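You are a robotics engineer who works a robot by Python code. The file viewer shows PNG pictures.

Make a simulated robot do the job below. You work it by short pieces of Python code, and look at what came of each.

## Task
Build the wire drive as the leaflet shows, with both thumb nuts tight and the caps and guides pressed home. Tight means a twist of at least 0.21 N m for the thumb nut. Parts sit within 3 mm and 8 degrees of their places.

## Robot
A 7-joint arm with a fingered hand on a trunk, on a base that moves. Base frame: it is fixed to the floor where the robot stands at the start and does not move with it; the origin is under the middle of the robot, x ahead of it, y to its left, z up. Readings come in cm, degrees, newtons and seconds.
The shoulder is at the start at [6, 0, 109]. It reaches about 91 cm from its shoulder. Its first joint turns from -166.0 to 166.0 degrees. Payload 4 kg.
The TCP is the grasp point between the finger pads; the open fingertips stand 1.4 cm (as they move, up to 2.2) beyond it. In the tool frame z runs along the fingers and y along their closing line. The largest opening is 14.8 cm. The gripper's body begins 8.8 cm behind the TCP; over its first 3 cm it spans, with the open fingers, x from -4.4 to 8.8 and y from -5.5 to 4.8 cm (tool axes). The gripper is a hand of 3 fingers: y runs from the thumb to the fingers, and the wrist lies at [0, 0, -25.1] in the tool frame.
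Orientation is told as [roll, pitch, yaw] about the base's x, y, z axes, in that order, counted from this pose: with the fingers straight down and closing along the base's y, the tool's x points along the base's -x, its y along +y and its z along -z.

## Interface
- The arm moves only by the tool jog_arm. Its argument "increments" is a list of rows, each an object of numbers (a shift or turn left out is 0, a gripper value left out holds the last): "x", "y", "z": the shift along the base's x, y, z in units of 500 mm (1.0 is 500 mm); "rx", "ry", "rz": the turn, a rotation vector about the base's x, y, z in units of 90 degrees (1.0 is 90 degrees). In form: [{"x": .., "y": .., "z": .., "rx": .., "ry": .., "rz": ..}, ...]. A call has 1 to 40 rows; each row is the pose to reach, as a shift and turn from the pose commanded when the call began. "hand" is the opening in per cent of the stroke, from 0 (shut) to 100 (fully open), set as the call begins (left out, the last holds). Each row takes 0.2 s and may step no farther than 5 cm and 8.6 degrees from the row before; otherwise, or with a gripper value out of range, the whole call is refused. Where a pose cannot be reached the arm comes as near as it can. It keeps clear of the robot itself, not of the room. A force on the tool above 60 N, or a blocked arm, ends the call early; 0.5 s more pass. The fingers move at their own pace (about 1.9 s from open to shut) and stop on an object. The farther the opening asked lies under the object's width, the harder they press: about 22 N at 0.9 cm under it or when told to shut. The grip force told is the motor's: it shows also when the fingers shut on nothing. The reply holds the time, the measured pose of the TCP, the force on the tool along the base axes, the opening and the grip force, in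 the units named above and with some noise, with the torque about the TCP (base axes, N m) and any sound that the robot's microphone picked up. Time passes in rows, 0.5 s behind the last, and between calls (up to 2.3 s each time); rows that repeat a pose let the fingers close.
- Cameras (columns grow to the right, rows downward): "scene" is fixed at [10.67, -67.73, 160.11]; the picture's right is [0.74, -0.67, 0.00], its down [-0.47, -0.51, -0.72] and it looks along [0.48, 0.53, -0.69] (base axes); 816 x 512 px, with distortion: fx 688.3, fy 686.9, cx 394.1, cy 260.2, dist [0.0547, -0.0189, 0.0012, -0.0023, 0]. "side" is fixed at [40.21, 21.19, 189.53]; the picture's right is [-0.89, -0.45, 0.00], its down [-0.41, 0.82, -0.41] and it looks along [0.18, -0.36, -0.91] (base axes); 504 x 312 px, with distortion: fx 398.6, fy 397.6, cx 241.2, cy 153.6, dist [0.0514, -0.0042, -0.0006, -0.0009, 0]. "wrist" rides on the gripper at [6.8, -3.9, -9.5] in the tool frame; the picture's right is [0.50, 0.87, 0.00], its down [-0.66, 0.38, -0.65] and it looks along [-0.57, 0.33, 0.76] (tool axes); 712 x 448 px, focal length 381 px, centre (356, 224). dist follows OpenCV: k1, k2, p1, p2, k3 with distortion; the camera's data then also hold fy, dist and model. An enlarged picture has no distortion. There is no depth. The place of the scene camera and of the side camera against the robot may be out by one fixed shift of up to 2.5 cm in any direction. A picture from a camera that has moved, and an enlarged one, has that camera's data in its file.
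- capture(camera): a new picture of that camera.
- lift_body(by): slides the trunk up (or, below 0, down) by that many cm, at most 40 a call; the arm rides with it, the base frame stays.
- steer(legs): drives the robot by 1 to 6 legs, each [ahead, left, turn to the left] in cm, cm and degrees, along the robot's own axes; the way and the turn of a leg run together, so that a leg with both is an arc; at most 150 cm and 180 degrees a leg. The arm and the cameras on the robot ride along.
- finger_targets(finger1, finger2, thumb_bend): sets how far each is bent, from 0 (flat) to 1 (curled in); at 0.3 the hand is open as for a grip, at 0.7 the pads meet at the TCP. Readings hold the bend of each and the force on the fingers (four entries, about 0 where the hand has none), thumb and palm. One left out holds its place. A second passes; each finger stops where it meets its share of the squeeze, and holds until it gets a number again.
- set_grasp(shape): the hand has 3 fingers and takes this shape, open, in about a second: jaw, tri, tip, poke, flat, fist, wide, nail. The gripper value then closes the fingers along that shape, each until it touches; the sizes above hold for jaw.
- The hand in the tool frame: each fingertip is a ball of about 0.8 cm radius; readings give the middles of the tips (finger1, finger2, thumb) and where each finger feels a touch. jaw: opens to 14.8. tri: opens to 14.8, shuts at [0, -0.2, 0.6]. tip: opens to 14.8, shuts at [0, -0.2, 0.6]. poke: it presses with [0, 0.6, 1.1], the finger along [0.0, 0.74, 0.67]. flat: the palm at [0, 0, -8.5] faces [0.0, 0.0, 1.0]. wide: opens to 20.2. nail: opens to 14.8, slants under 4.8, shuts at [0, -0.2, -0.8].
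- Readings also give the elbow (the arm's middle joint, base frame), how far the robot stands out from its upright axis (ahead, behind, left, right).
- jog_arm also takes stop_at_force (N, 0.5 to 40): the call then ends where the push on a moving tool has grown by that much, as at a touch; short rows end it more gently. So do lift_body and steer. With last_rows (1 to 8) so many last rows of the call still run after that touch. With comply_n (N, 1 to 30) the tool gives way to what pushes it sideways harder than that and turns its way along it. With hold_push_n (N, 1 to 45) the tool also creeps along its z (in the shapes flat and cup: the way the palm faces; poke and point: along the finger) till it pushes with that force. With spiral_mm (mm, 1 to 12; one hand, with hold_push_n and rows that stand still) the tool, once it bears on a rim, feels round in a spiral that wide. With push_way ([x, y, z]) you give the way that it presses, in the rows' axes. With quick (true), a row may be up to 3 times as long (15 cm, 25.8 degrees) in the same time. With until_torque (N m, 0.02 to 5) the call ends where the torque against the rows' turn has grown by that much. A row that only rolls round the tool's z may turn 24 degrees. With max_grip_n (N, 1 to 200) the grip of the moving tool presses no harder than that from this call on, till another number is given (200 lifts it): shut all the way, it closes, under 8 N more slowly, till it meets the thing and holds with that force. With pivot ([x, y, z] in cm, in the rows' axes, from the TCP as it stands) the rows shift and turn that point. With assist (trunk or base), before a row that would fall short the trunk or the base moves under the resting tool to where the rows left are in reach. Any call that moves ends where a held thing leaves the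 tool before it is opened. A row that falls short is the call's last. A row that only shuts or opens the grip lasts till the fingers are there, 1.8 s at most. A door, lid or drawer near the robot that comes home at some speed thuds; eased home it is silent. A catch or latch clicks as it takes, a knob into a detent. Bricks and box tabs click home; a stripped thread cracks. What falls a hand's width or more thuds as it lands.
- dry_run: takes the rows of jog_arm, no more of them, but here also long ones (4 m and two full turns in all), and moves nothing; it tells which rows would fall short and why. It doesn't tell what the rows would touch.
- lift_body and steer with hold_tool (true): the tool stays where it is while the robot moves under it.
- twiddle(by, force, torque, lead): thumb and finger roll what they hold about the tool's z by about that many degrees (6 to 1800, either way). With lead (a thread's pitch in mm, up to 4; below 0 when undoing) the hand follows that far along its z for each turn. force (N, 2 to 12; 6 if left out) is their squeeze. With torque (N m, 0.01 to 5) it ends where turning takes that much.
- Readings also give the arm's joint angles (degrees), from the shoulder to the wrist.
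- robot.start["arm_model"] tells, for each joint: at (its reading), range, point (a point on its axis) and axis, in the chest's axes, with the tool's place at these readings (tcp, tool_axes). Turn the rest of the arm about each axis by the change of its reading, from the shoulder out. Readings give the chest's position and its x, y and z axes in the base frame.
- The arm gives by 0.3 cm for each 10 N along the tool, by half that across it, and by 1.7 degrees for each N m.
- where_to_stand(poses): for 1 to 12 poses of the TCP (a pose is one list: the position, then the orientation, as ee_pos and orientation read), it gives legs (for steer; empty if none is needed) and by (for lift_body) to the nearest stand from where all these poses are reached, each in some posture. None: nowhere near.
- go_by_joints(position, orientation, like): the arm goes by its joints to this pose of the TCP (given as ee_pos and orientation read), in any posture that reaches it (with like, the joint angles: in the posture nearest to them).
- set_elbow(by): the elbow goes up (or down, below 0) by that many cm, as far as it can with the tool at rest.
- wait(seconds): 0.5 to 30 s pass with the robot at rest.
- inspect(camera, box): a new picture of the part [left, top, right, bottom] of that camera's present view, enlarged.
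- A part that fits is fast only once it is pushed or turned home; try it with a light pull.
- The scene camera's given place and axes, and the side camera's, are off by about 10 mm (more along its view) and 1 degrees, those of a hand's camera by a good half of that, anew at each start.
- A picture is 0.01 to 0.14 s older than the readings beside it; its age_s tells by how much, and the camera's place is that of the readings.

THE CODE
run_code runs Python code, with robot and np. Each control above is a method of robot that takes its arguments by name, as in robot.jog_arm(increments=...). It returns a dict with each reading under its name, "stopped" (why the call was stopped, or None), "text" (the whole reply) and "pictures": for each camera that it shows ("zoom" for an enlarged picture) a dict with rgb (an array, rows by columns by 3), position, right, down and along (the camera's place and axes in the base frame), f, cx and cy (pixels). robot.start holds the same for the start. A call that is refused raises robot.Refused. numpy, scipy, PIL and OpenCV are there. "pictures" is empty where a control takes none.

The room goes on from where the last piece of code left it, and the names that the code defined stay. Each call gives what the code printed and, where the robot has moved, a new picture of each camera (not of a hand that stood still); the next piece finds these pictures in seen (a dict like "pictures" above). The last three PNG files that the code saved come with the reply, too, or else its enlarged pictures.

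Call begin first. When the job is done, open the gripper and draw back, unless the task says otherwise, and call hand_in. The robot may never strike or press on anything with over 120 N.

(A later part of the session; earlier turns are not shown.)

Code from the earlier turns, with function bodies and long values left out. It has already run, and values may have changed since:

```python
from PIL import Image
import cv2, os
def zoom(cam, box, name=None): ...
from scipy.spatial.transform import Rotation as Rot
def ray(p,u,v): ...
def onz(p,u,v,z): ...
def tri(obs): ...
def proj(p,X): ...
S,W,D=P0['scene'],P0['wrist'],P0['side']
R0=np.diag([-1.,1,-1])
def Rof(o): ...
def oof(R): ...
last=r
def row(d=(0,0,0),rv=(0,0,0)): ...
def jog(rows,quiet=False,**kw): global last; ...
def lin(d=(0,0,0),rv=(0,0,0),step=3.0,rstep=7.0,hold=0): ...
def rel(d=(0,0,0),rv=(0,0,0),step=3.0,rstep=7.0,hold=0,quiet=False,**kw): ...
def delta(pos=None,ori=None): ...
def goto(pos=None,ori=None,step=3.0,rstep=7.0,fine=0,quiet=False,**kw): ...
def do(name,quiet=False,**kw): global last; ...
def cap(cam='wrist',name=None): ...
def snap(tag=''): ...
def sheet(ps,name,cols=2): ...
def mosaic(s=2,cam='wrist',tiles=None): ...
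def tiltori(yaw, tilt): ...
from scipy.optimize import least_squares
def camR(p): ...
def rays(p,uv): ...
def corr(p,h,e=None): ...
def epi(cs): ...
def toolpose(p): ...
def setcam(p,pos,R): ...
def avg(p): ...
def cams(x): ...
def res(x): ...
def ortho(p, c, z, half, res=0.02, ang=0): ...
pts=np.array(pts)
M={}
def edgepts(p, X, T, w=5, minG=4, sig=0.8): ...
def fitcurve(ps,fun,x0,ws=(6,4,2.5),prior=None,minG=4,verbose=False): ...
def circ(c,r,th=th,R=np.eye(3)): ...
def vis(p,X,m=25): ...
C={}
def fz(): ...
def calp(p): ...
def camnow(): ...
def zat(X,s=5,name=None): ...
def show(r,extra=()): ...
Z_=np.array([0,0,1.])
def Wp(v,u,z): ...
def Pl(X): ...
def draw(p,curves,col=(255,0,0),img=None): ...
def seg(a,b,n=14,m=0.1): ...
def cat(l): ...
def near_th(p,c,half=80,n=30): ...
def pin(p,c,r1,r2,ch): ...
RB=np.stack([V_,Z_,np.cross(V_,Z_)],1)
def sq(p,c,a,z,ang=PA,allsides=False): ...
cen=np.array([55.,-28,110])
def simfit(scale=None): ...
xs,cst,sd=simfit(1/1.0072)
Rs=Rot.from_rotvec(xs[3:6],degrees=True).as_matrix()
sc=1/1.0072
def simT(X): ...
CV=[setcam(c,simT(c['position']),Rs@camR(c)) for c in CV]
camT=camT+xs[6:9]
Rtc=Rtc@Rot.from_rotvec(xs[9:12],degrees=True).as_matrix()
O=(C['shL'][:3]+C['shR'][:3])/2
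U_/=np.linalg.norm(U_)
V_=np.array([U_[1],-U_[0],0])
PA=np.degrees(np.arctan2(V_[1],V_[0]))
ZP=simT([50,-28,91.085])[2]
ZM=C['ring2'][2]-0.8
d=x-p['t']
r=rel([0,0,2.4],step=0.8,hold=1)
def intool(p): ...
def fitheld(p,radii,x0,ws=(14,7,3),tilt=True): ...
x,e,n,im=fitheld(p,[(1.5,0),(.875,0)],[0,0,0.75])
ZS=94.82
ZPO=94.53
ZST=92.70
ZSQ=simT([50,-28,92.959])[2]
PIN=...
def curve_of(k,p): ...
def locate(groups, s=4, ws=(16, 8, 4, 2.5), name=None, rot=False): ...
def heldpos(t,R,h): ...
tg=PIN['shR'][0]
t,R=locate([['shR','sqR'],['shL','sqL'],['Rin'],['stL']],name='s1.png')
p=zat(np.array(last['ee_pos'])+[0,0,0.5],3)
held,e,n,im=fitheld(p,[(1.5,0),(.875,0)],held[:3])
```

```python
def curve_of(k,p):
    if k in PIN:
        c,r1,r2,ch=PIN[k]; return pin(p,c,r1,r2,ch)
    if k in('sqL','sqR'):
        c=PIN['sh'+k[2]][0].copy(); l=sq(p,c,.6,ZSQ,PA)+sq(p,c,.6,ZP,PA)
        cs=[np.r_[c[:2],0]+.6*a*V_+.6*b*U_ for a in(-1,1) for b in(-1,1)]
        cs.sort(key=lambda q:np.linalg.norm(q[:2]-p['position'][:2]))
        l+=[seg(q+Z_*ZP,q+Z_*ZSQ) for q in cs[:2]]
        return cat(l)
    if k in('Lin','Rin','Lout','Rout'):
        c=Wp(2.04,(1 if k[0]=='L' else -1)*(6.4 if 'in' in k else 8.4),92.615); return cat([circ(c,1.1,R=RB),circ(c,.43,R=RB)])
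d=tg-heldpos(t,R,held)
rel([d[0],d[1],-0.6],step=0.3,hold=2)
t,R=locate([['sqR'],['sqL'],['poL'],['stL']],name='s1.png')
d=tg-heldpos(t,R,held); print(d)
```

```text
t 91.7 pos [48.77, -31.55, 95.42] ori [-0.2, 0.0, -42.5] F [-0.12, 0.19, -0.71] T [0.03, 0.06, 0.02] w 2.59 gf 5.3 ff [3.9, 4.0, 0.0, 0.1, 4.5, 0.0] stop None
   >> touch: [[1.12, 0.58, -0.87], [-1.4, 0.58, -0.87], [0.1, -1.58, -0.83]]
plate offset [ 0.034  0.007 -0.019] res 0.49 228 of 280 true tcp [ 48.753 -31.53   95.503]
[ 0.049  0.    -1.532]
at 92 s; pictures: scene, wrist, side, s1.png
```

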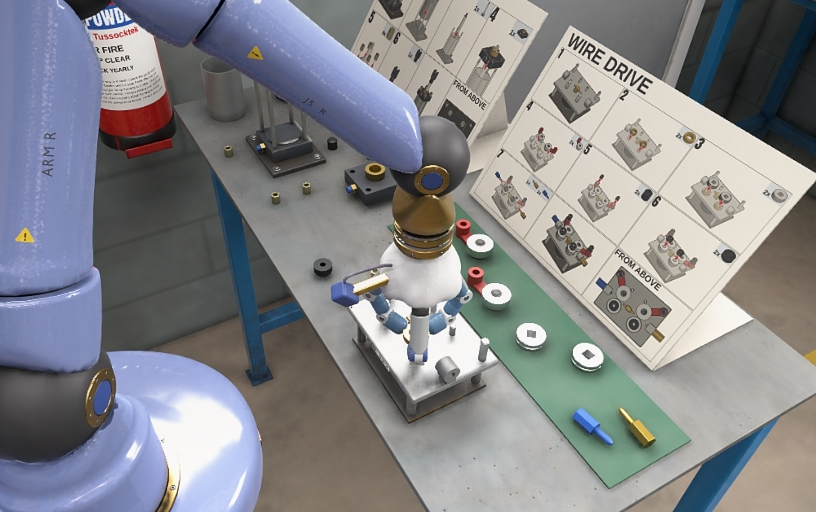

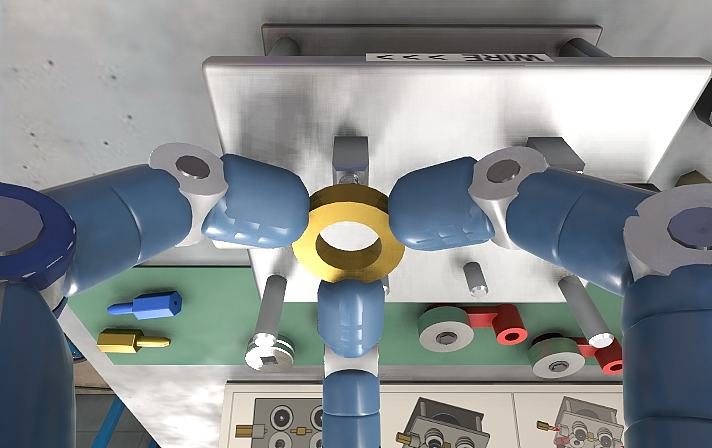

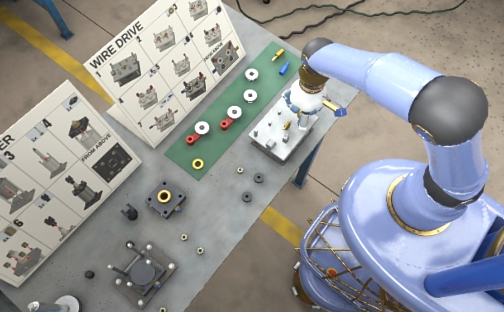

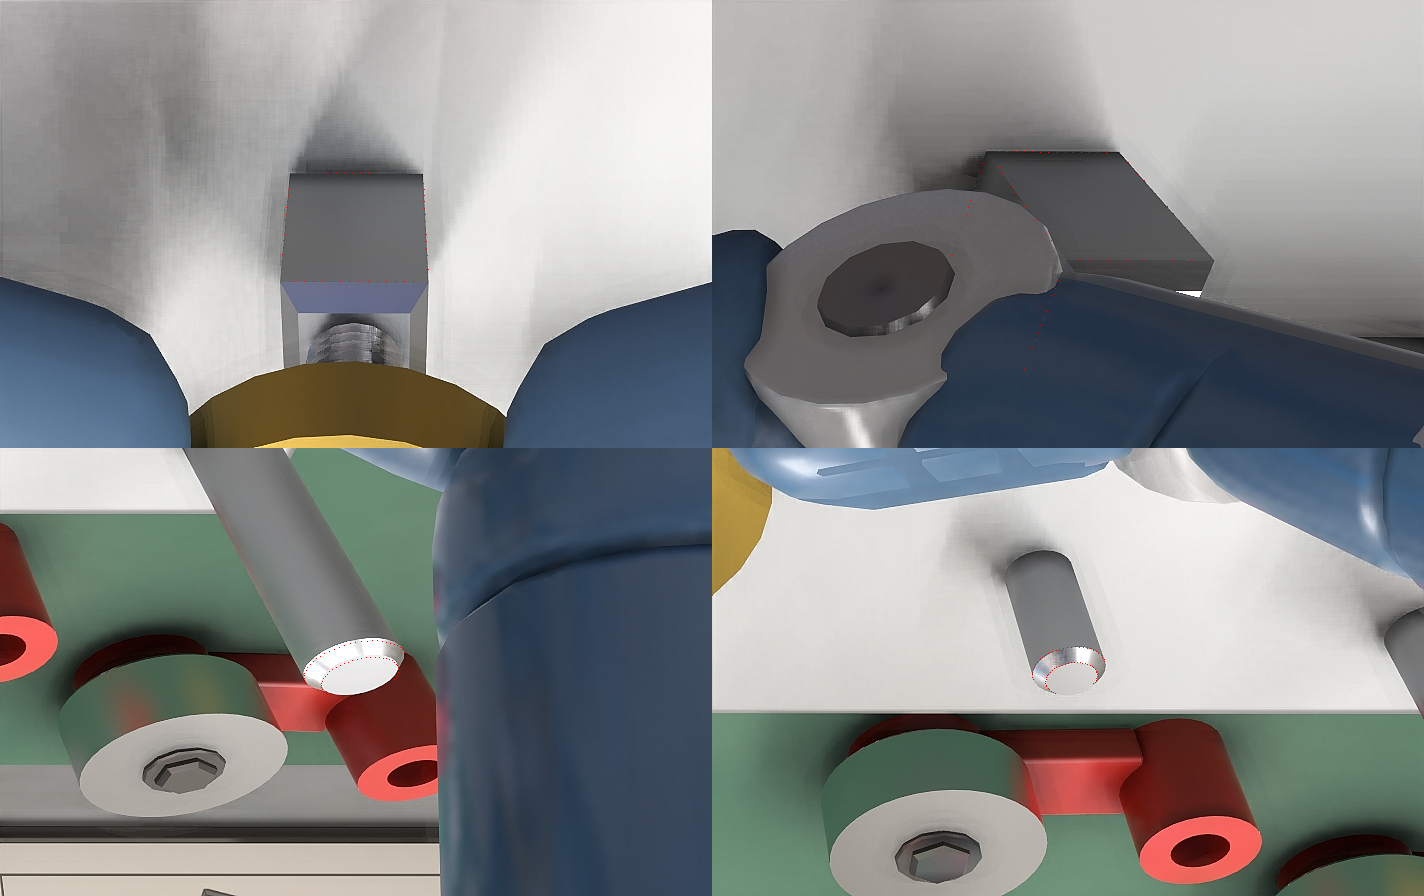

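```python
rel([d[0],d[1],-1.9],step=0.4,hold=1,stop_at_force=3)
p=zat(np.array(last['ee_pos'])+[0,0,0.5],3,'s1.png')
r=rel([0,0,-2.8],step=0.15,stop_at_force=3)
p=zat(np.array(last['ee_pos'])+[0,0,0.5],3,'s2.png')
```

```text
t 93.4 pos [48.9, -31.65, 93.47] ori [-0.1, 0.0, -42.5] F [-0.3, -0.3, 0.1] T [0.0, -0.01, 0.03] w 2.59 gf 5.6 ff [4.0, 4.0, 0.0, 0.1, 4.5, 0.0] stop None
   >> touch: [[1.2, 0.58, -0.92], [-1.28, 0.6, -0.87], [0.14, -1.58, -0.78]]
t 97.6 pos [48.79, -31.65, 91.17] ori [-0.1, 0.0, -42.5] F [-1.3, 0.3, 0.8] T [0.03, -0.04, 0.01] w 2.54 gf 4.8 ff [4.6, 5.3, 0.0, 0.0, 5.0, 0.0] stop stopped in row 19: the force on the tool changed by as much as was asked; the commanded pose now lies on the row's line, as far along as the tool got
   >> touch: [[1.17, 0.75, -0.8], [-1.32, 0.67, -0.61], [0.08, -1.63, -0.82]]
   >> stopped in row 19: the force on the tool changed by as much as was asked; the commanded pose now lies on the row's line, as far along as the tool got
at 98 s; pictures: scene, wrist, side, s1.png, s2.png
```

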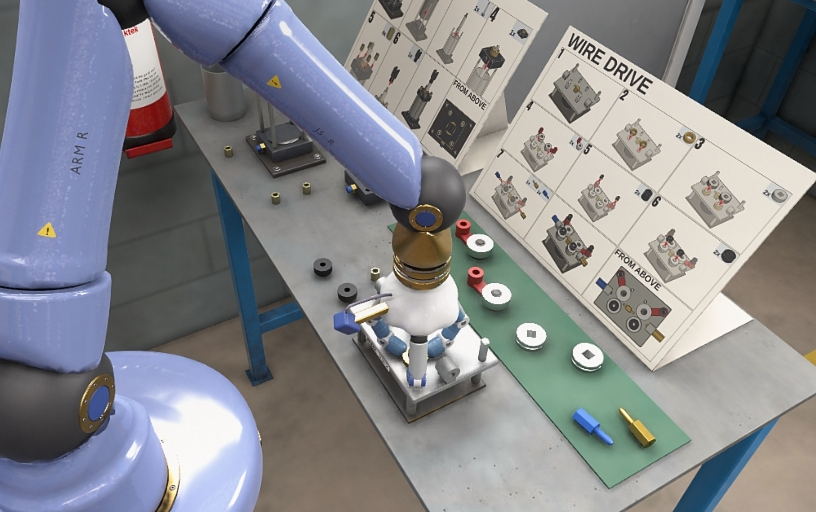

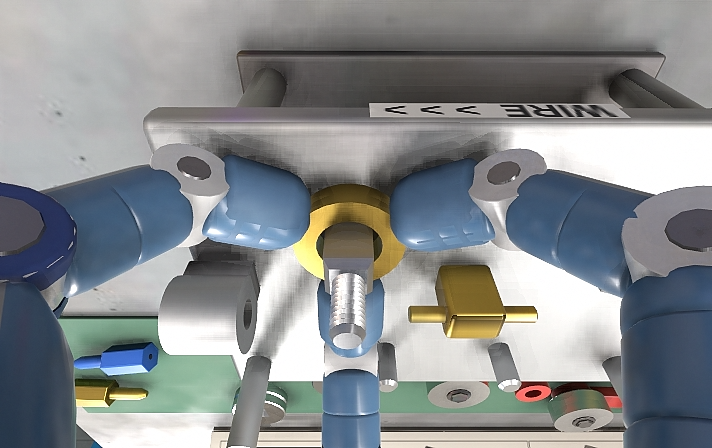

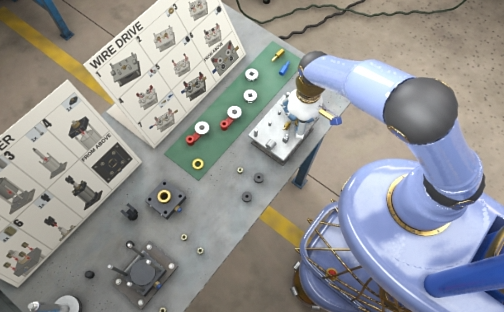

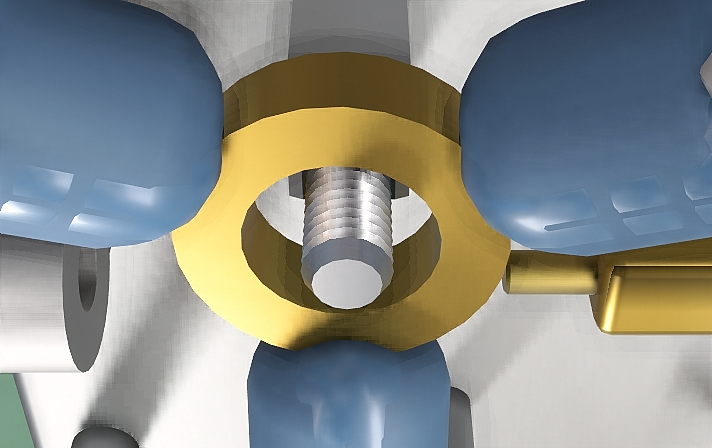

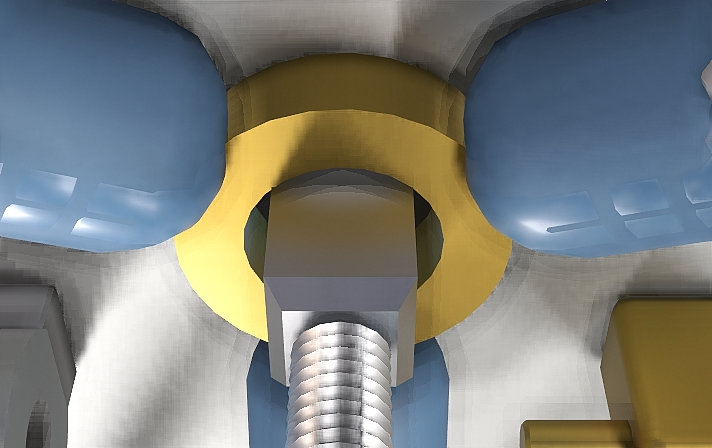

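```python
print([onz(S,*uv,85+2.5).round(1) for uv in [(344,173),(361,193),(406,180),(390,163)]])
rel([0,0,0.15],hold=5,hand=26)
rel([0,0,9],step=1.5,stop_at_force=5)
def hover_ring(c,yaw):
    goto([c[0],c[1],101],[0,0,yaw],quiet=True,hand=28)
    goto([c[0],c[1],89.5],[0,0,yaw],step=2,stop_at_force=5)
    p=zat(c[:3],3)
    x,e,n=fitcurve([p],lambda x,p:cat([circ(x,1.5),circ(x,0.875)]),c[:3],ws=(12,6,3)); print(x,e,n,p['t'])
    return x-p['t']
d=hover_ring(C['ring1'],-50)
rel([d[0],d[1],d[2]],step=1,hold=1,stop_at_force=3)
r=rel([0,0,-1.2],step=0.1,stop_at_force=3)
```

```text
[array([69.7, 10.5, 87.5]), array([68.3,  4.2, 87.5]), array([76.4,  1.8, 87.5]), array([77.7,  7.3, 87.5])]
t 98.9 pos [48.74, -31.65, 91.22] ori [-0.2, 0.0, -42.5] F [-0.76, -0.04, -0.28] T [0.01, 0.05, 0.01] w 3.73 gf 0.1 ff [0.0, 0.0, 0.0, 0.0, 0.0, 0.0] stop None
t 103.0 pos [48.68, -31.75, 100.04] ori [-0.1, 0.0, -42.5] F [0.7, 1.6, 0.7] T [0.0, -0.02, -0.01] w 3.72 gf 0.0 ff [0.1, 0.0, 0.0, 0.0, 0.0, 0.1] stop None
t 110.6 pos [69.61, -10.28, 89.7] ori [0.1, -0.1, -50.2] F [-0.2, 1.4, -0.1] T [-0.01, 0.0, 0.0] w 4.05 gf 0.0 ff [0.0, 0.1, 0.0, 0.1, 0.0, 0.1] stop None
[ 69.579 -10.075  86.027] 0.48 144 [ 69.669 -10.24   89.702]
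t 112.6 pos [69.28, -10.12, 86.0] ori [-0.1, 0.3, -50.2] F [0.3, -0.4, -0.1] T [0.0, 0.0, -0.01] w 4.05 gf 0.0 ff [0.0, 0.0, 0.0, 0.1, 0.1, 0.1] stop None
t 115.2 pos [69.54, -10.19, 85.28] ori [-0.1, 0.3, -50.2] F [0.5, -0.1, 1.3] T [0.01, -0.03, 0.01] w 4.1 gf 0.0 ff [0.1, 1.3, 0.0, 0.0, 0.0, 0.0] stop stopped in row 11: the force on the tool changed by as much as was asked; the commanded pose now lies on the row's line, as far along as the tool got
   >> touch: [-, [-2.06, 1.11, -0.03], -]
   >> stopped in row 11: the force on the tool changed by as much as was asked; the commanded pose now lies on the row's line, as far along as the tool got
at 115 s; pictures: scene, wrist, side, 190_zoom.png
```

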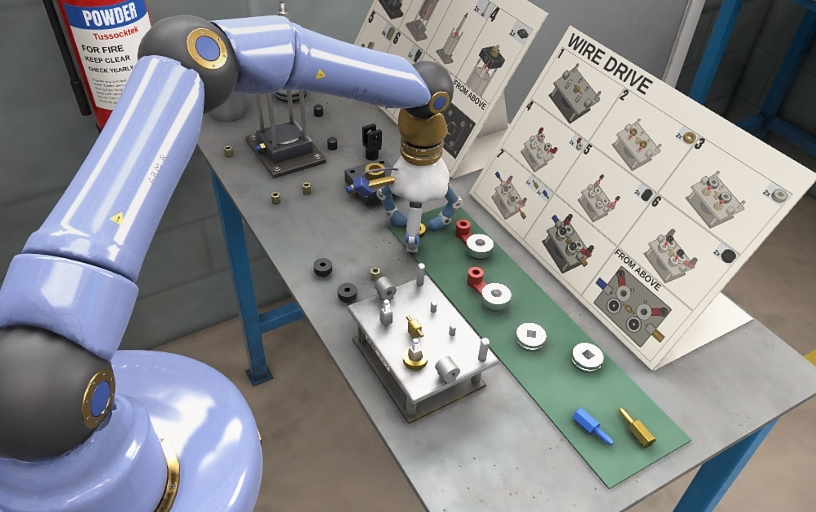

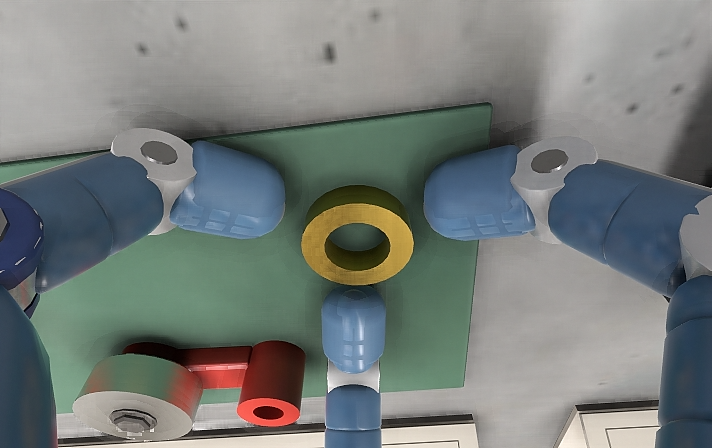

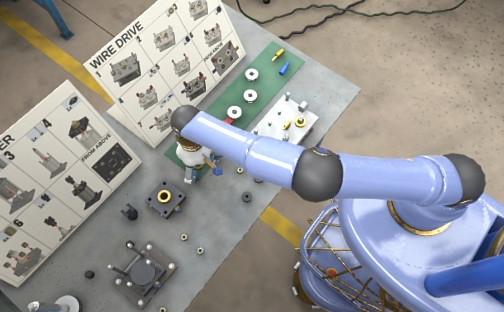

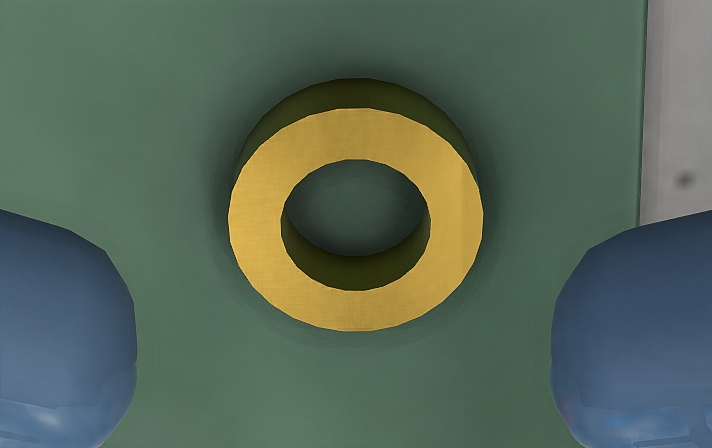

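```python
r=rel(hold=8,hand=0,max_grip_n=5,hold_push_n=3)
r=rel([0,0,2.4],step=0.8,hold=1); print(r['fingertips'])
assert r['grip_width']>2.3
rel([0,0,11],step=2,quiet=True)
tg=PIN['shL'][0]
goto([tg[0],tg[1],98.5],[0,0,PA-30],step=2,rstep=5,quiet=True)
goto([tg[0],tg[1],95.7],[0,0,PA-30],step=1,stop_at_force=3)
p=zat(np.array(last['ee_pos'])+[0,0,0.5],3)
held,e,n,im=fitheld(p,[(1.5,0),(.875,0)],[0,0,0.84],ws=(20,10,5,3)); print(held,e,n); Image.fromarray(im).save('s2.png')
t,R=locate([['sqR'],['sqL'],['poR'],['stR']],name='s1.png')
d=tg-heldpos(t,R,held); print(d)
```

```text
t 117.9 pos [69.49, -10.09, 85.24] ori [0.0, 0.3, -50.2] F [0.29, -0.08, 2.65] T [0.02, 0.01, 0.02] w 2.68 gf 4.7 ff [5.8, 5.3, 0.0, 0.1, 3.8, 0.0] stop None
   >> touch: [[1.39, 0.84, -0.6], [-1.47, 0.78, -0.78], [-0.13, -1.59, -0.78]]
t 119.0 pos [69.42, -10.18, 87.48] ori [-0.1, 0.3, -50.2] F [-0.2, 0.6, -0.2] T [-0.02, 0.0, 0.0] w 2.68 gf 4.8 ff [4.0, 4.0, 0.0, 0.0, 3.4, 0.0] stop None
   >> touch: [[1.34, 0.71, -0.85], [-1.2, 0.82, -0.94], [-0.09, -1.53, -0.96]]
[[1.76, 0.97, -0.8], [-1.77, 0.99, -0.87], [-0.02, -2.14, -0.89]]
t 126.1 pos [50.04, -24.78, 95.68] ori [-0.3, 0.1, -42.0] F [0.1, 0.0, -0.3] T [0.01, 0.0, -0.02] w 2.52 gf 4.7 ff [3.3, 4.3, 0.0, 0.0, 3.5, 0.0] stop None
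   >> touch: [[1.34, 0.58, -0.73], [-1.32, 0.73, -0.84], [-0.1, -1.49, -0.8]]
[-0.019 -0.083  0.829 -0.423  0.771] 0.54 124
plate offset [ 0.067 -0.056  0.052] res 0.43 195 of 280 true tcp [ 49.966 -24.742  95.635]
[ 0.29  -0.03  -1.644]
at 126 s; pictures: scene, wrist, side, s2.png, s1.png
```

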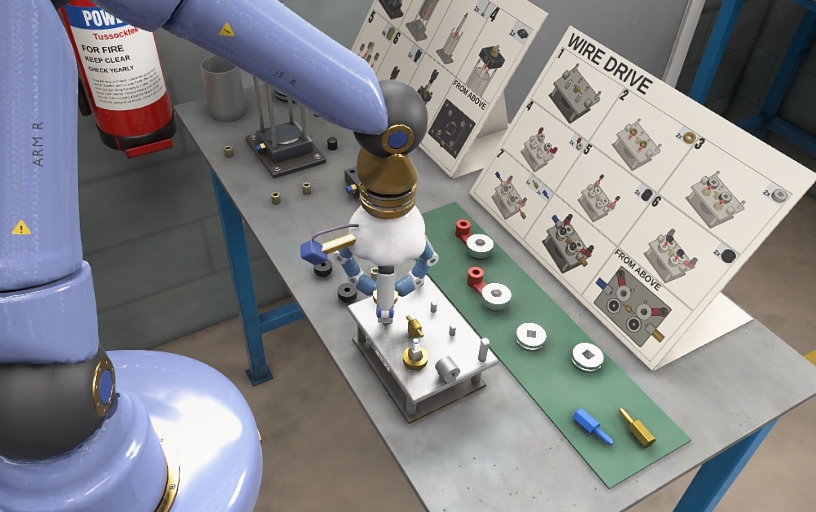

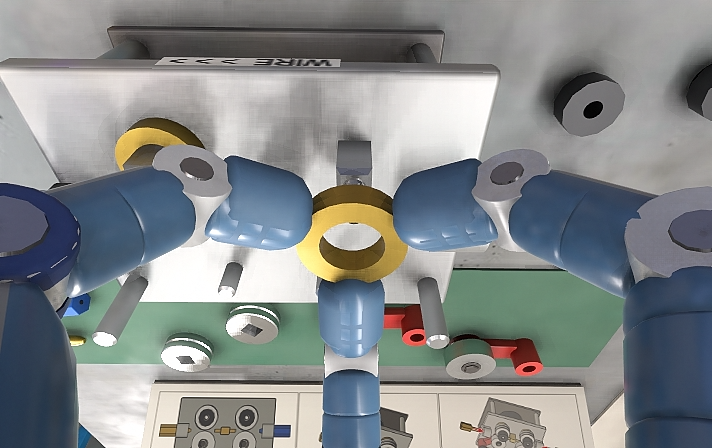

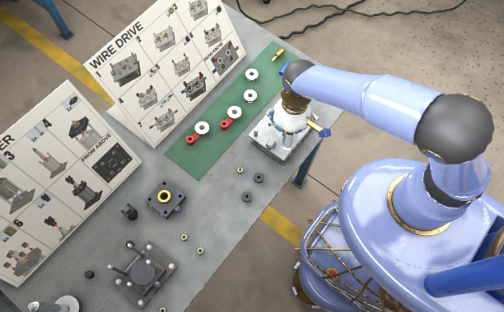

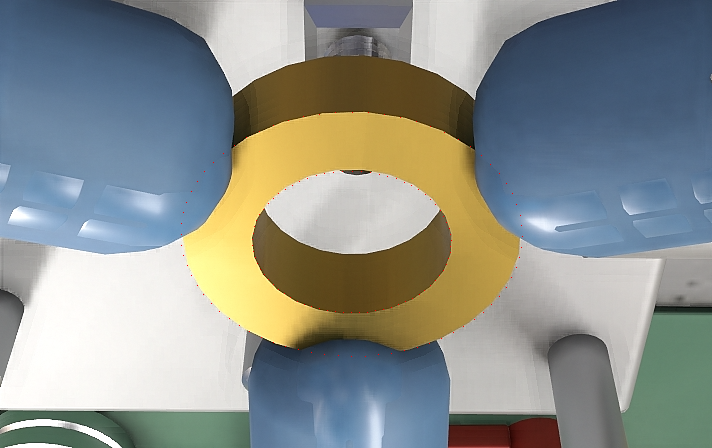

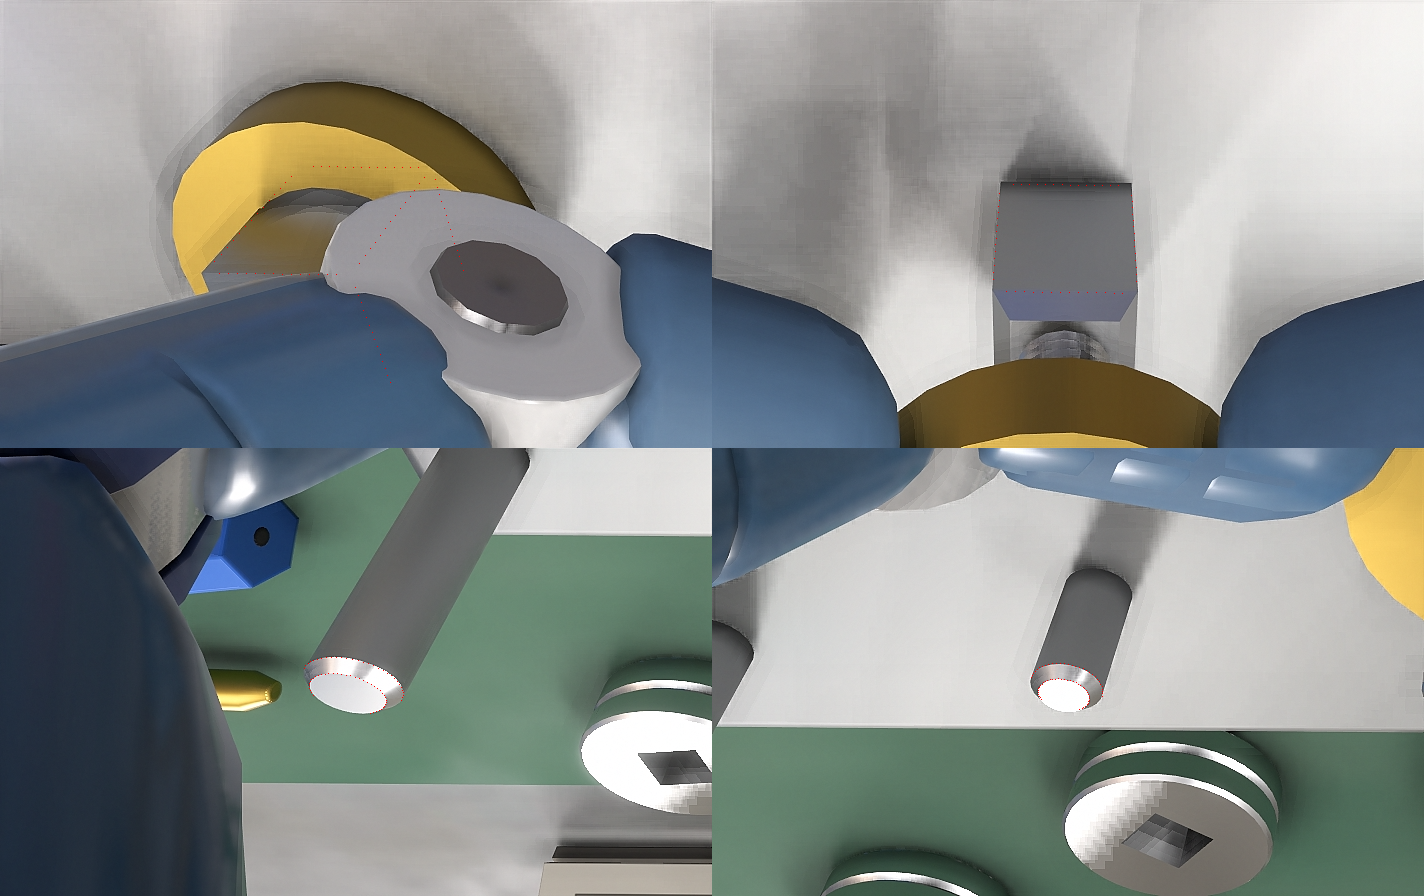

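```python
rel([d[0],d[1],0],hold=1,quiet=True)
rel([0,0,-2.1],step=0.4,hold=1,stop_at_force=3)
r=rel([0,0,-2.8],step=0.15,stop_at_force=3)
p=zat(np.array(last['ee_pos'])+[0,0,0.5],3,'s1.png')
if r['ee_pos'][2]<91.4:
    rel([0,0,0.15],hold=5,hand=26)
    rel([0,0,9],step=1.5,stop_at_force=5)
    Image.fromarray(zoom('side',[255,95,325,160])['rgb']).save('s2.png')
    zat(C['rol1s'][:3]+[1.5,-3.5,0],5,'s3.png')
```

```text
t 128.4 pos [50.24, -24.77, 93.53] ori [-0.3, 0.1, -42.0] F [-0.3, -0.2, -0.2] T [0.04, -0.01, 0.0] w 2.53 gf 4.8 ff [3.9, 4.2, 0.0, 0.0, 3.8, 0.0] stop None
   >> touch: [[1.3, 0.54, -0.82], [-1.23, 0.73, -0.71], [0.01, -1.53, -0.76]]
t 131.6 pos [50.34, -24.85, 92.05] ori [-0.3, 0.1, -42.0] F [-1.4, 0.3, -0.6] T [0.0, -0.04, 0.01] w 2.64 gf 4.8 ff [4.2, 4.0, 0.0, 0.0, 3.6, 0.0] stop stopped in row 14: the force on the tool changed by as much as was asked; the commanded pose now lies on the row's line, as far along as the tool got
   >> touch: [[1.27, 0.75, -0.84], [-1.21, 0.73, -0.88], [-0.03, -1.46, -0.88]]
   >> stopped in row 14: the force on the tool changed by as much as was asked; the commanded pose now lies on the row's line, as far along as the tool got
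at 132 s; pictures: scene, wrist, side, s1.png
```

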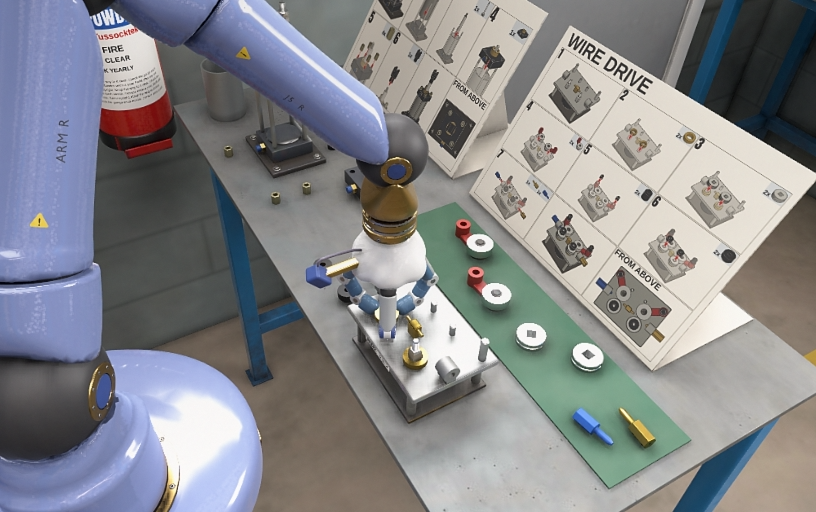

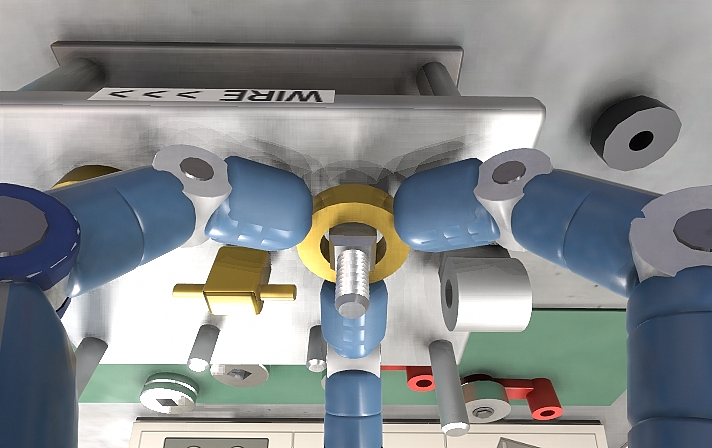

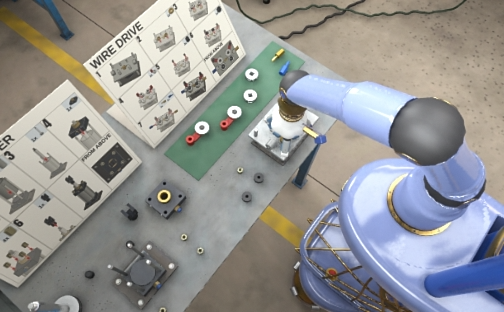

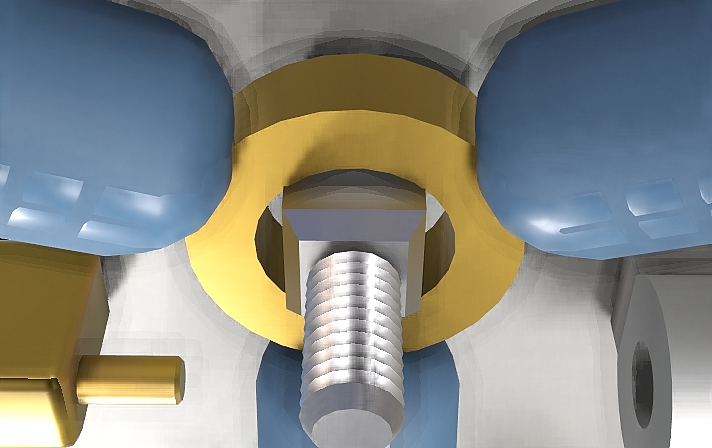

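```python
r=rel([-0.04,0,-1.2],step=0.15,stop_at_force=3.5)
if r['ee_pos'][2]<91.4:
    rel([0,0,0.15],hold=5,hand=26)
    rel([0,0,9],step=1.5,stop_at_force=5)
    goto([58,-38,101],[0,0,PA-30],hand=60)
    a=zat(C['rol1s'][:3],6); b=zat(C['rol2s'][:3],6)
    c=zoom('scene',[505,315,555,355]); d_=zoom('scene',[563,337,613,377])
    sheet([a,b,cv2.resize(c['rgb'],(712,448)),cv2.resize(d_['rgb'],(712,448))],'s1.png')
```

```text
t 133.8 pos [50.29, -24.76, 91.12] ori [-0.2, 0.1, -42.0] F [0.0, -0.2, 1.6] T [0.02, -0.02, -0.01] w 2.53 gf 4.6 ff [5.1, 5.2, 0.0, 0.1, 4.3, 0.0] stop stopped in row 8: the force on the tool changed by as much as was asked; the commanded pose now lies on the row's line, as far along as the tool got
   >> touch: [[1.35, 0.75, -0.58], [-1.29, 0.66, -0.79], [0.06, -1.66, -0.81]]
   >> stopped in row 8: the force on the tool changed by as much as was asked; the commanded pose now lies on the row's line, as far along as the tool got
t 135.1 pos [50.46, -24.63, 91.08] ori [-0.3, 0.1, -42.0] F [0.07, -0.51, 0.03] T [-0.01, 0.0, -0.02] w 3.65 gf 0.1 ff [0.3, 0.1, 0.0, 0.1, 0.0, 0.1] stop None
   >> touch: [[1.7, 1.48, 0.02], -, -]
t 139.1 pos [50.16, -24.89, 100.25] ori [-0.3, 0.1, -42.0] F [0.5, -0.5, 0.0] T [-0.01, 0.01, 0.01] w 3.87 gf 0.0 ff [0.0, 0.0, 0.0, 0.0, 0.0, 0.0] stop None
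t 141.0 pos [58.24, -38.17, 100.83] ori [0.2, 0.0, -42.5] F [-0.2, -0.7, 0.6] T [0.0, -0.02, 0.01] w 8.9 gf 0.0 ff [0.1, 0.0, 0.0, 0.0, 0.0, 0.0] stop None
at 141 s; pictures: scene, wrist, side, s1.png
```

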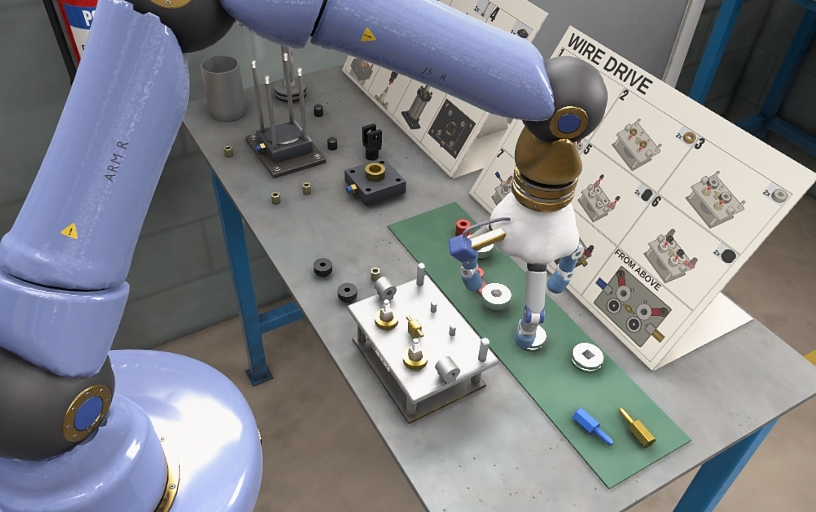

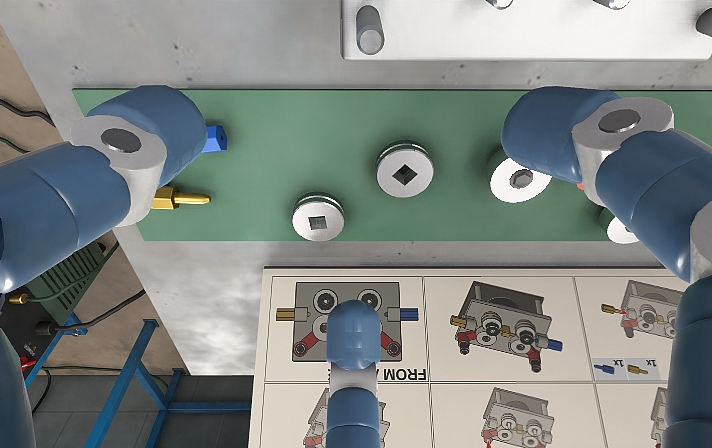

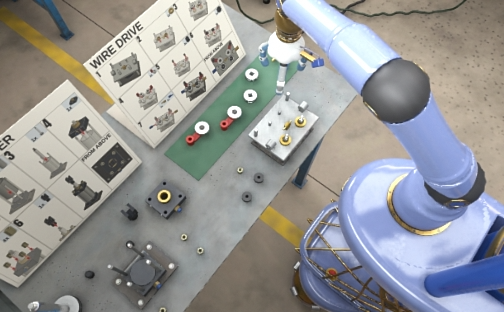

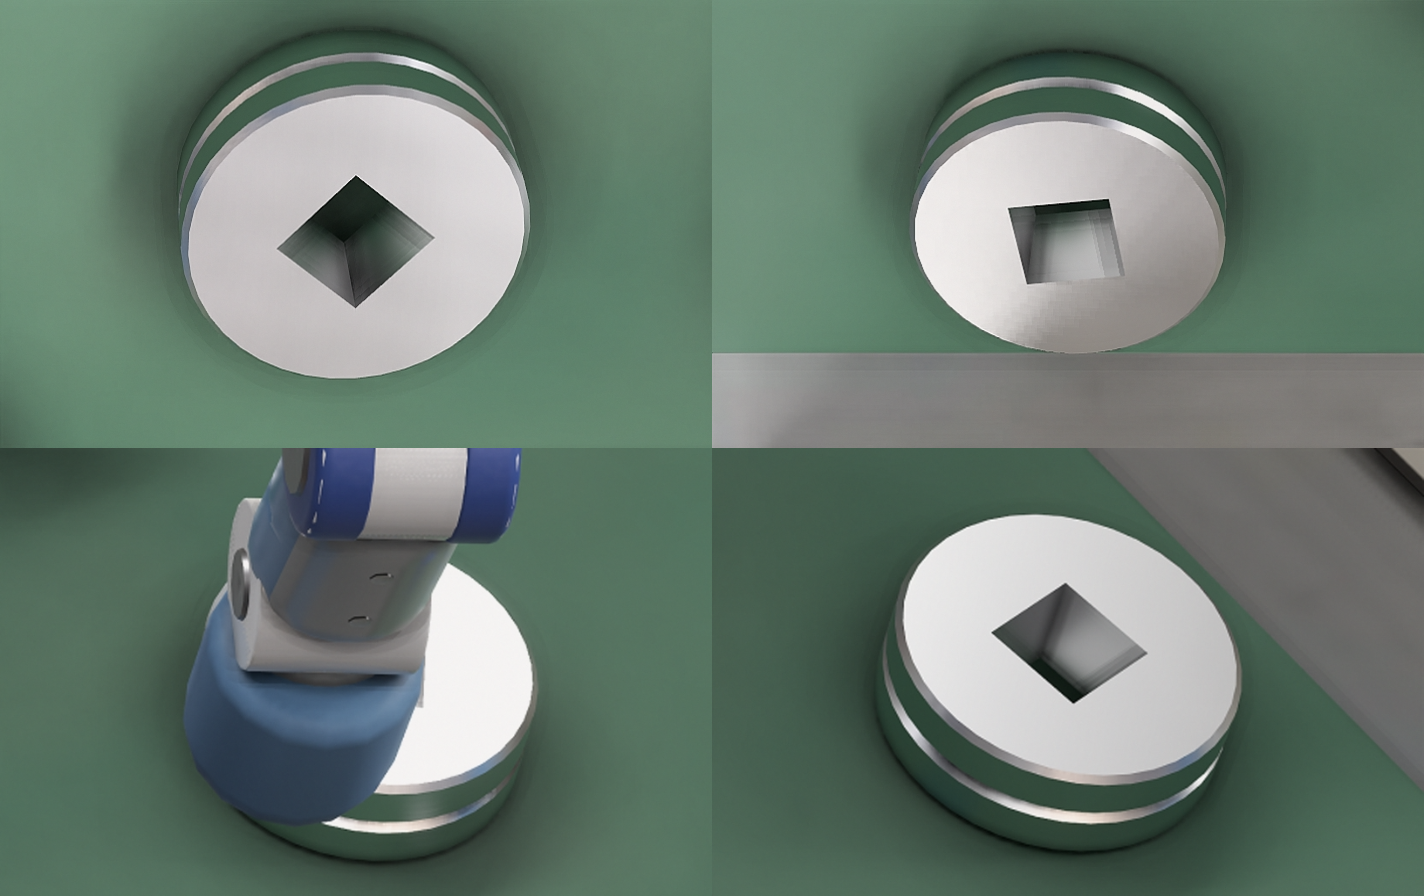

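```python
Q=np.array([Pl(simT(q)) for q in pts]); m=(Q[:,0]>25)&(Q[:,0]<50)&(Q[:,2]>86)&(np.abs(Q[:,1])<20)
A=np.c_[np.ones(m.sum()),Q[m,1],Q[m,2]-85]
sl=least_squares(lambda x:A@x-Q[m,0],[28,0,.5],loss='cauchy',f_scale=0.1); print(sl.x,m.sum())
for k in ['rol1s','rol2s','hub1','hub2','wh1','wh2','nutA','nutB']: print(k,Pl(C[k]))
for k in ['blueB','blueT','brassT','matA','matB','plRn','plLn']: print(k,Pl(M[k]))
print(Pl(onz(CV[5],372,862,85.05)),Pl(onz(CV[5],1180,862,85.05)),Pl(onz(CV[5],700,551,ZP)))
print(last['elbow'],last['joint angles'])
```

```text
[28.323 -0.     0.578] 1426
rol1s [17.949 -4.238 86.619]
rol2s [ 22.292 -10.519  86.621]
hub1 [21.9   18.068 87.434]
hub2 [17.557  8.335 87.427]
wh1 [21.667 13.217 87.43 ]
wh2 [17.683  3.479 87.426]
nutA [-0.758 20.998 86.577]
nutB [ 0.069 14.752 86.54 ]
blueB [ 15.184 -16.163  86.5  ]
blueT [ 16.266 -21.837  86.03 ]
brassT [ 20.5   -18.415  86.001]
matA [ 12.579 -25.382  85.212]
matB [12.484 25.348 85.278]
plRn [-3.019 -8.254 91.083]
plLn [-3.009  8.244 90.997]
[ 29.053 -16.51   85.05 ] [28.89  26.075 85.05 ] [ 8.868  0.489 91.116]
[34.05, -18.44, 135.75] [-33.7, 35.0, -56.4, 95.2, 31.5, 67.0, -90.5]
at 141 s; pictures: none, as the robot has not moved
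```

```python
def rolcurve(c,a,R=np.eye(3)):
    l=[]
    for k in range(4):
        n=np.array([np.cos(np.radians(a+90*k)),np.sin(np.radians(a+90*k)),0]); t=np.array([-n[1],n[0],0])
        l.append(seg(c+R@(.635*(n-t)),c+R@(.635*(n+t)),20))
    return cat(l)
def see_roller(c,a):
    p=zat(c[:3],3)
    x,e,n=fitcurve([p],lambda x,p:rolcurve(x[:3],x[3]),np.r_[c[:3],a],ws=(14,6,3),prior=[1,1,.02,20]); print('roller',x,e,n,p['t'])
    return x,p
do('set_grasp',shape='tip',quiet=True)
c=C['rol2s']; yaw=-35.5
goto([c[0],c[1],101],[0,0,yaw],quiet=True,hand=36)
goto([c[0],c[1],90.5],[0,0,yaw],step=2,stop_at_force=5)
x,p=see_roller(c,c[4]); d=x[:3]-p['t']
rel([d[0],d[1],d[2]+0.25],step=0.8,hold=1,stop_at_force=3)
x,p=see_roller(c,c[4]); print(x[:3]-p['t'])
```

```text
t 148.0 pos [68.68, -43.27, 90.65] ori [-0.2, 0.0, -35.4] F [0.2, -0.5, -0.9] T [0.05, 0.02, 0.03] w 5.26 gf 0.0 ff [0.0, 0.0, 0.1, 0.0, 0.0, 0.1] stop None
roller [ 68.91  -43.207  86.8    -5.637] 0.24 84 [ 68.642 -43.244  90.58 ]
t 150.0 pos [68.85, -43.18, 86.99] ori [0.1, 0.0, -35.4] F [-0.9, 0.5, 0.1] T [0.01, -0.03, 0.0] w 5.26 gf 0.0 ff [0.0, 0.0, 0.1, 0.0, 0.1, 0.0] stop None
roller [ 68.883 -43.248  86.619  -5.472] 0.22 83 [ 68.769 -43.165  86.956]
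[ 0.114 -0.083 -0.337]
at 150 s; pictures: scene, wrist, side, 222_zoom.png, 224_zoom.png
```

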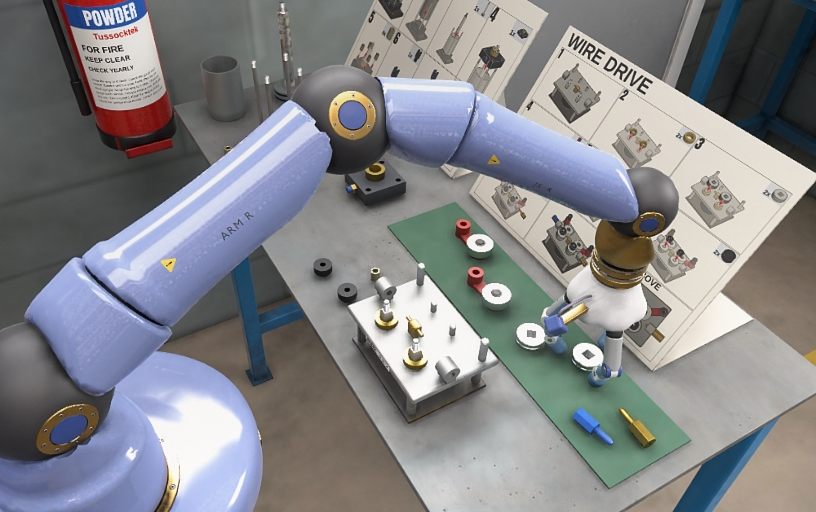

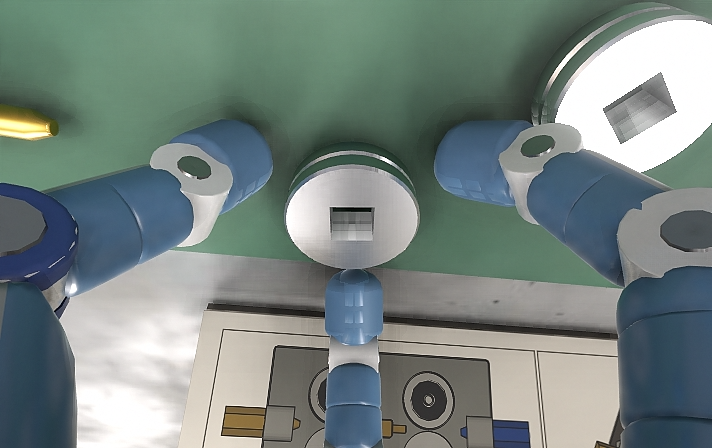

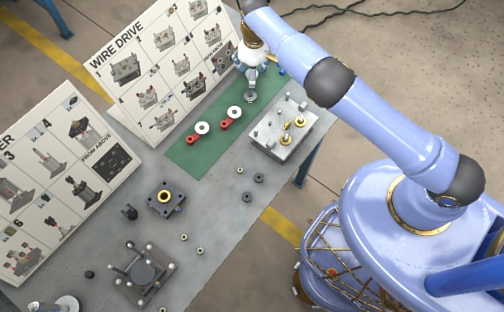

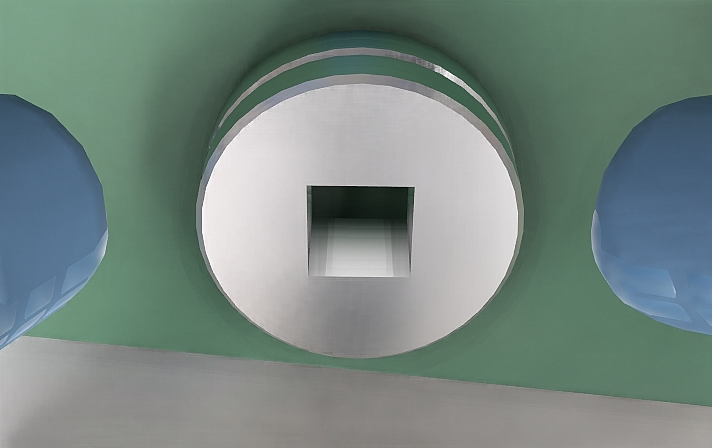

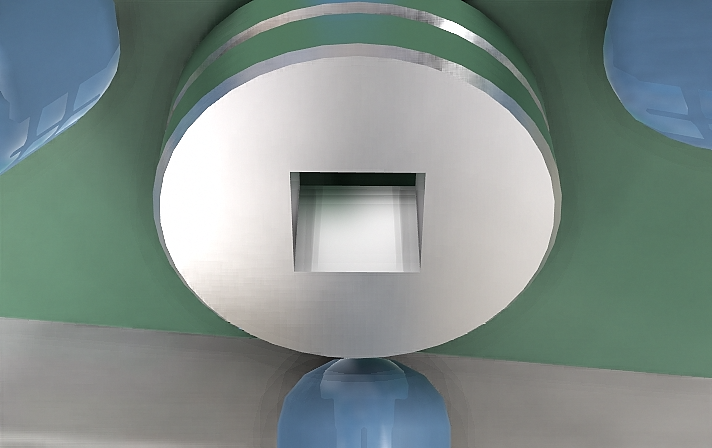

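```python
def rolfull(p,c,a,r1=1.92,ch=.08,hs=.635,R=np.eye(3)):
    l=[]
    for k in range(4):
        n=np.array([np.cos(np.radians(a+90*k)),np.sin(np.radians(a+90*k)),0]); t=np.array([-n[1],n[0],0])
        l.append(seg(c+R@(hs*(n-t)),c+R@(hs*(n+t)),20))
    l.append(circ(c,r1,near_th(p,c,150,60),R)); l.append(circ(c-ch*R[:,2],2.0,near_th(p,c,90,40),R))
    return cat(l)
y,e,n=fitcurve([p],lambda x,p:rolfull(p,x[:3],x[3],*x[4:]),np.r_[x,1.92,.08,.635],ws=(4,3,2)); print(y,e,n)
ROL=y[4:]
rel([0.1,-0.08,-0.15],hold=1,quiet=True)
r=rel(hold=8,hand=0,max_grip_n=10); print(r['fingertips'])
r=rel([0,0,2.4],step=0.8,hold=1)
def heldroller(x0):
    q=intool(zat(np.array(last['ee_pos']),2.6))
    f=lambda x,p:rolfull(p,x[:3],x[3],*ROL,R=Rot.from_rotvec([x[4],x[5],0],degrees=True).as_matrix())
    x,e,n=fitcurve([q],f,x0,ws=(10,5,3,2),prior=[1,1,1,20,5,5]); print('held',x,e,n)
    Image.fromarray(draw(q,[f(x,q)[0]])).save('s2.png'); return x
held=heldroller([0,-0.05,-0.2,30,0,0])
```

```text
[ 68.947 -43.255  86.543  -5.45    1.919   0.079   0.64 ] 0.21 177
t 153.2 pos [68.96, -43.38, 86.93] ori [0.1, -0.1, -35.4] F [0.09, -0.01, 0.14] T [0.0, 0.01, -0.02] w 3.61 gf 10.3 ff [8.7, 9.1, 0.0, 0.0, 8.6, 0.0] stop None
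   >> touch: [[1.83, 1.0, 0.61], [-1.76, 1.01, 0.55], [0.08, -2.0, 0.58]]
[[2.24, 1.24, 0.59], [-2.18, 1.21, 0.58], [-0.06, -2.58, 0.66]]
t 154.3 pos [68.92, -43.31, 89.26] ori [0.1, -0.1, -35.4] F [-0.4, -0.6, -2.2] T [0.06, -0.01, -0.01] w 3.61 gf 9.5 ff [8.7, 9.0, 0.0, 0.0, 8.6, 0.0] stop None
   >> touch: [[1.77, 1.03, 0.56], [-1.69, 0.99, 0.63], [0.14, -2.04, 0.53]]
held [-0.028  0.011 -0.223 29.184  0.046 -0.235] 0.22 174
at 154 s; pictures: scene, wrist, side, s2.png
```

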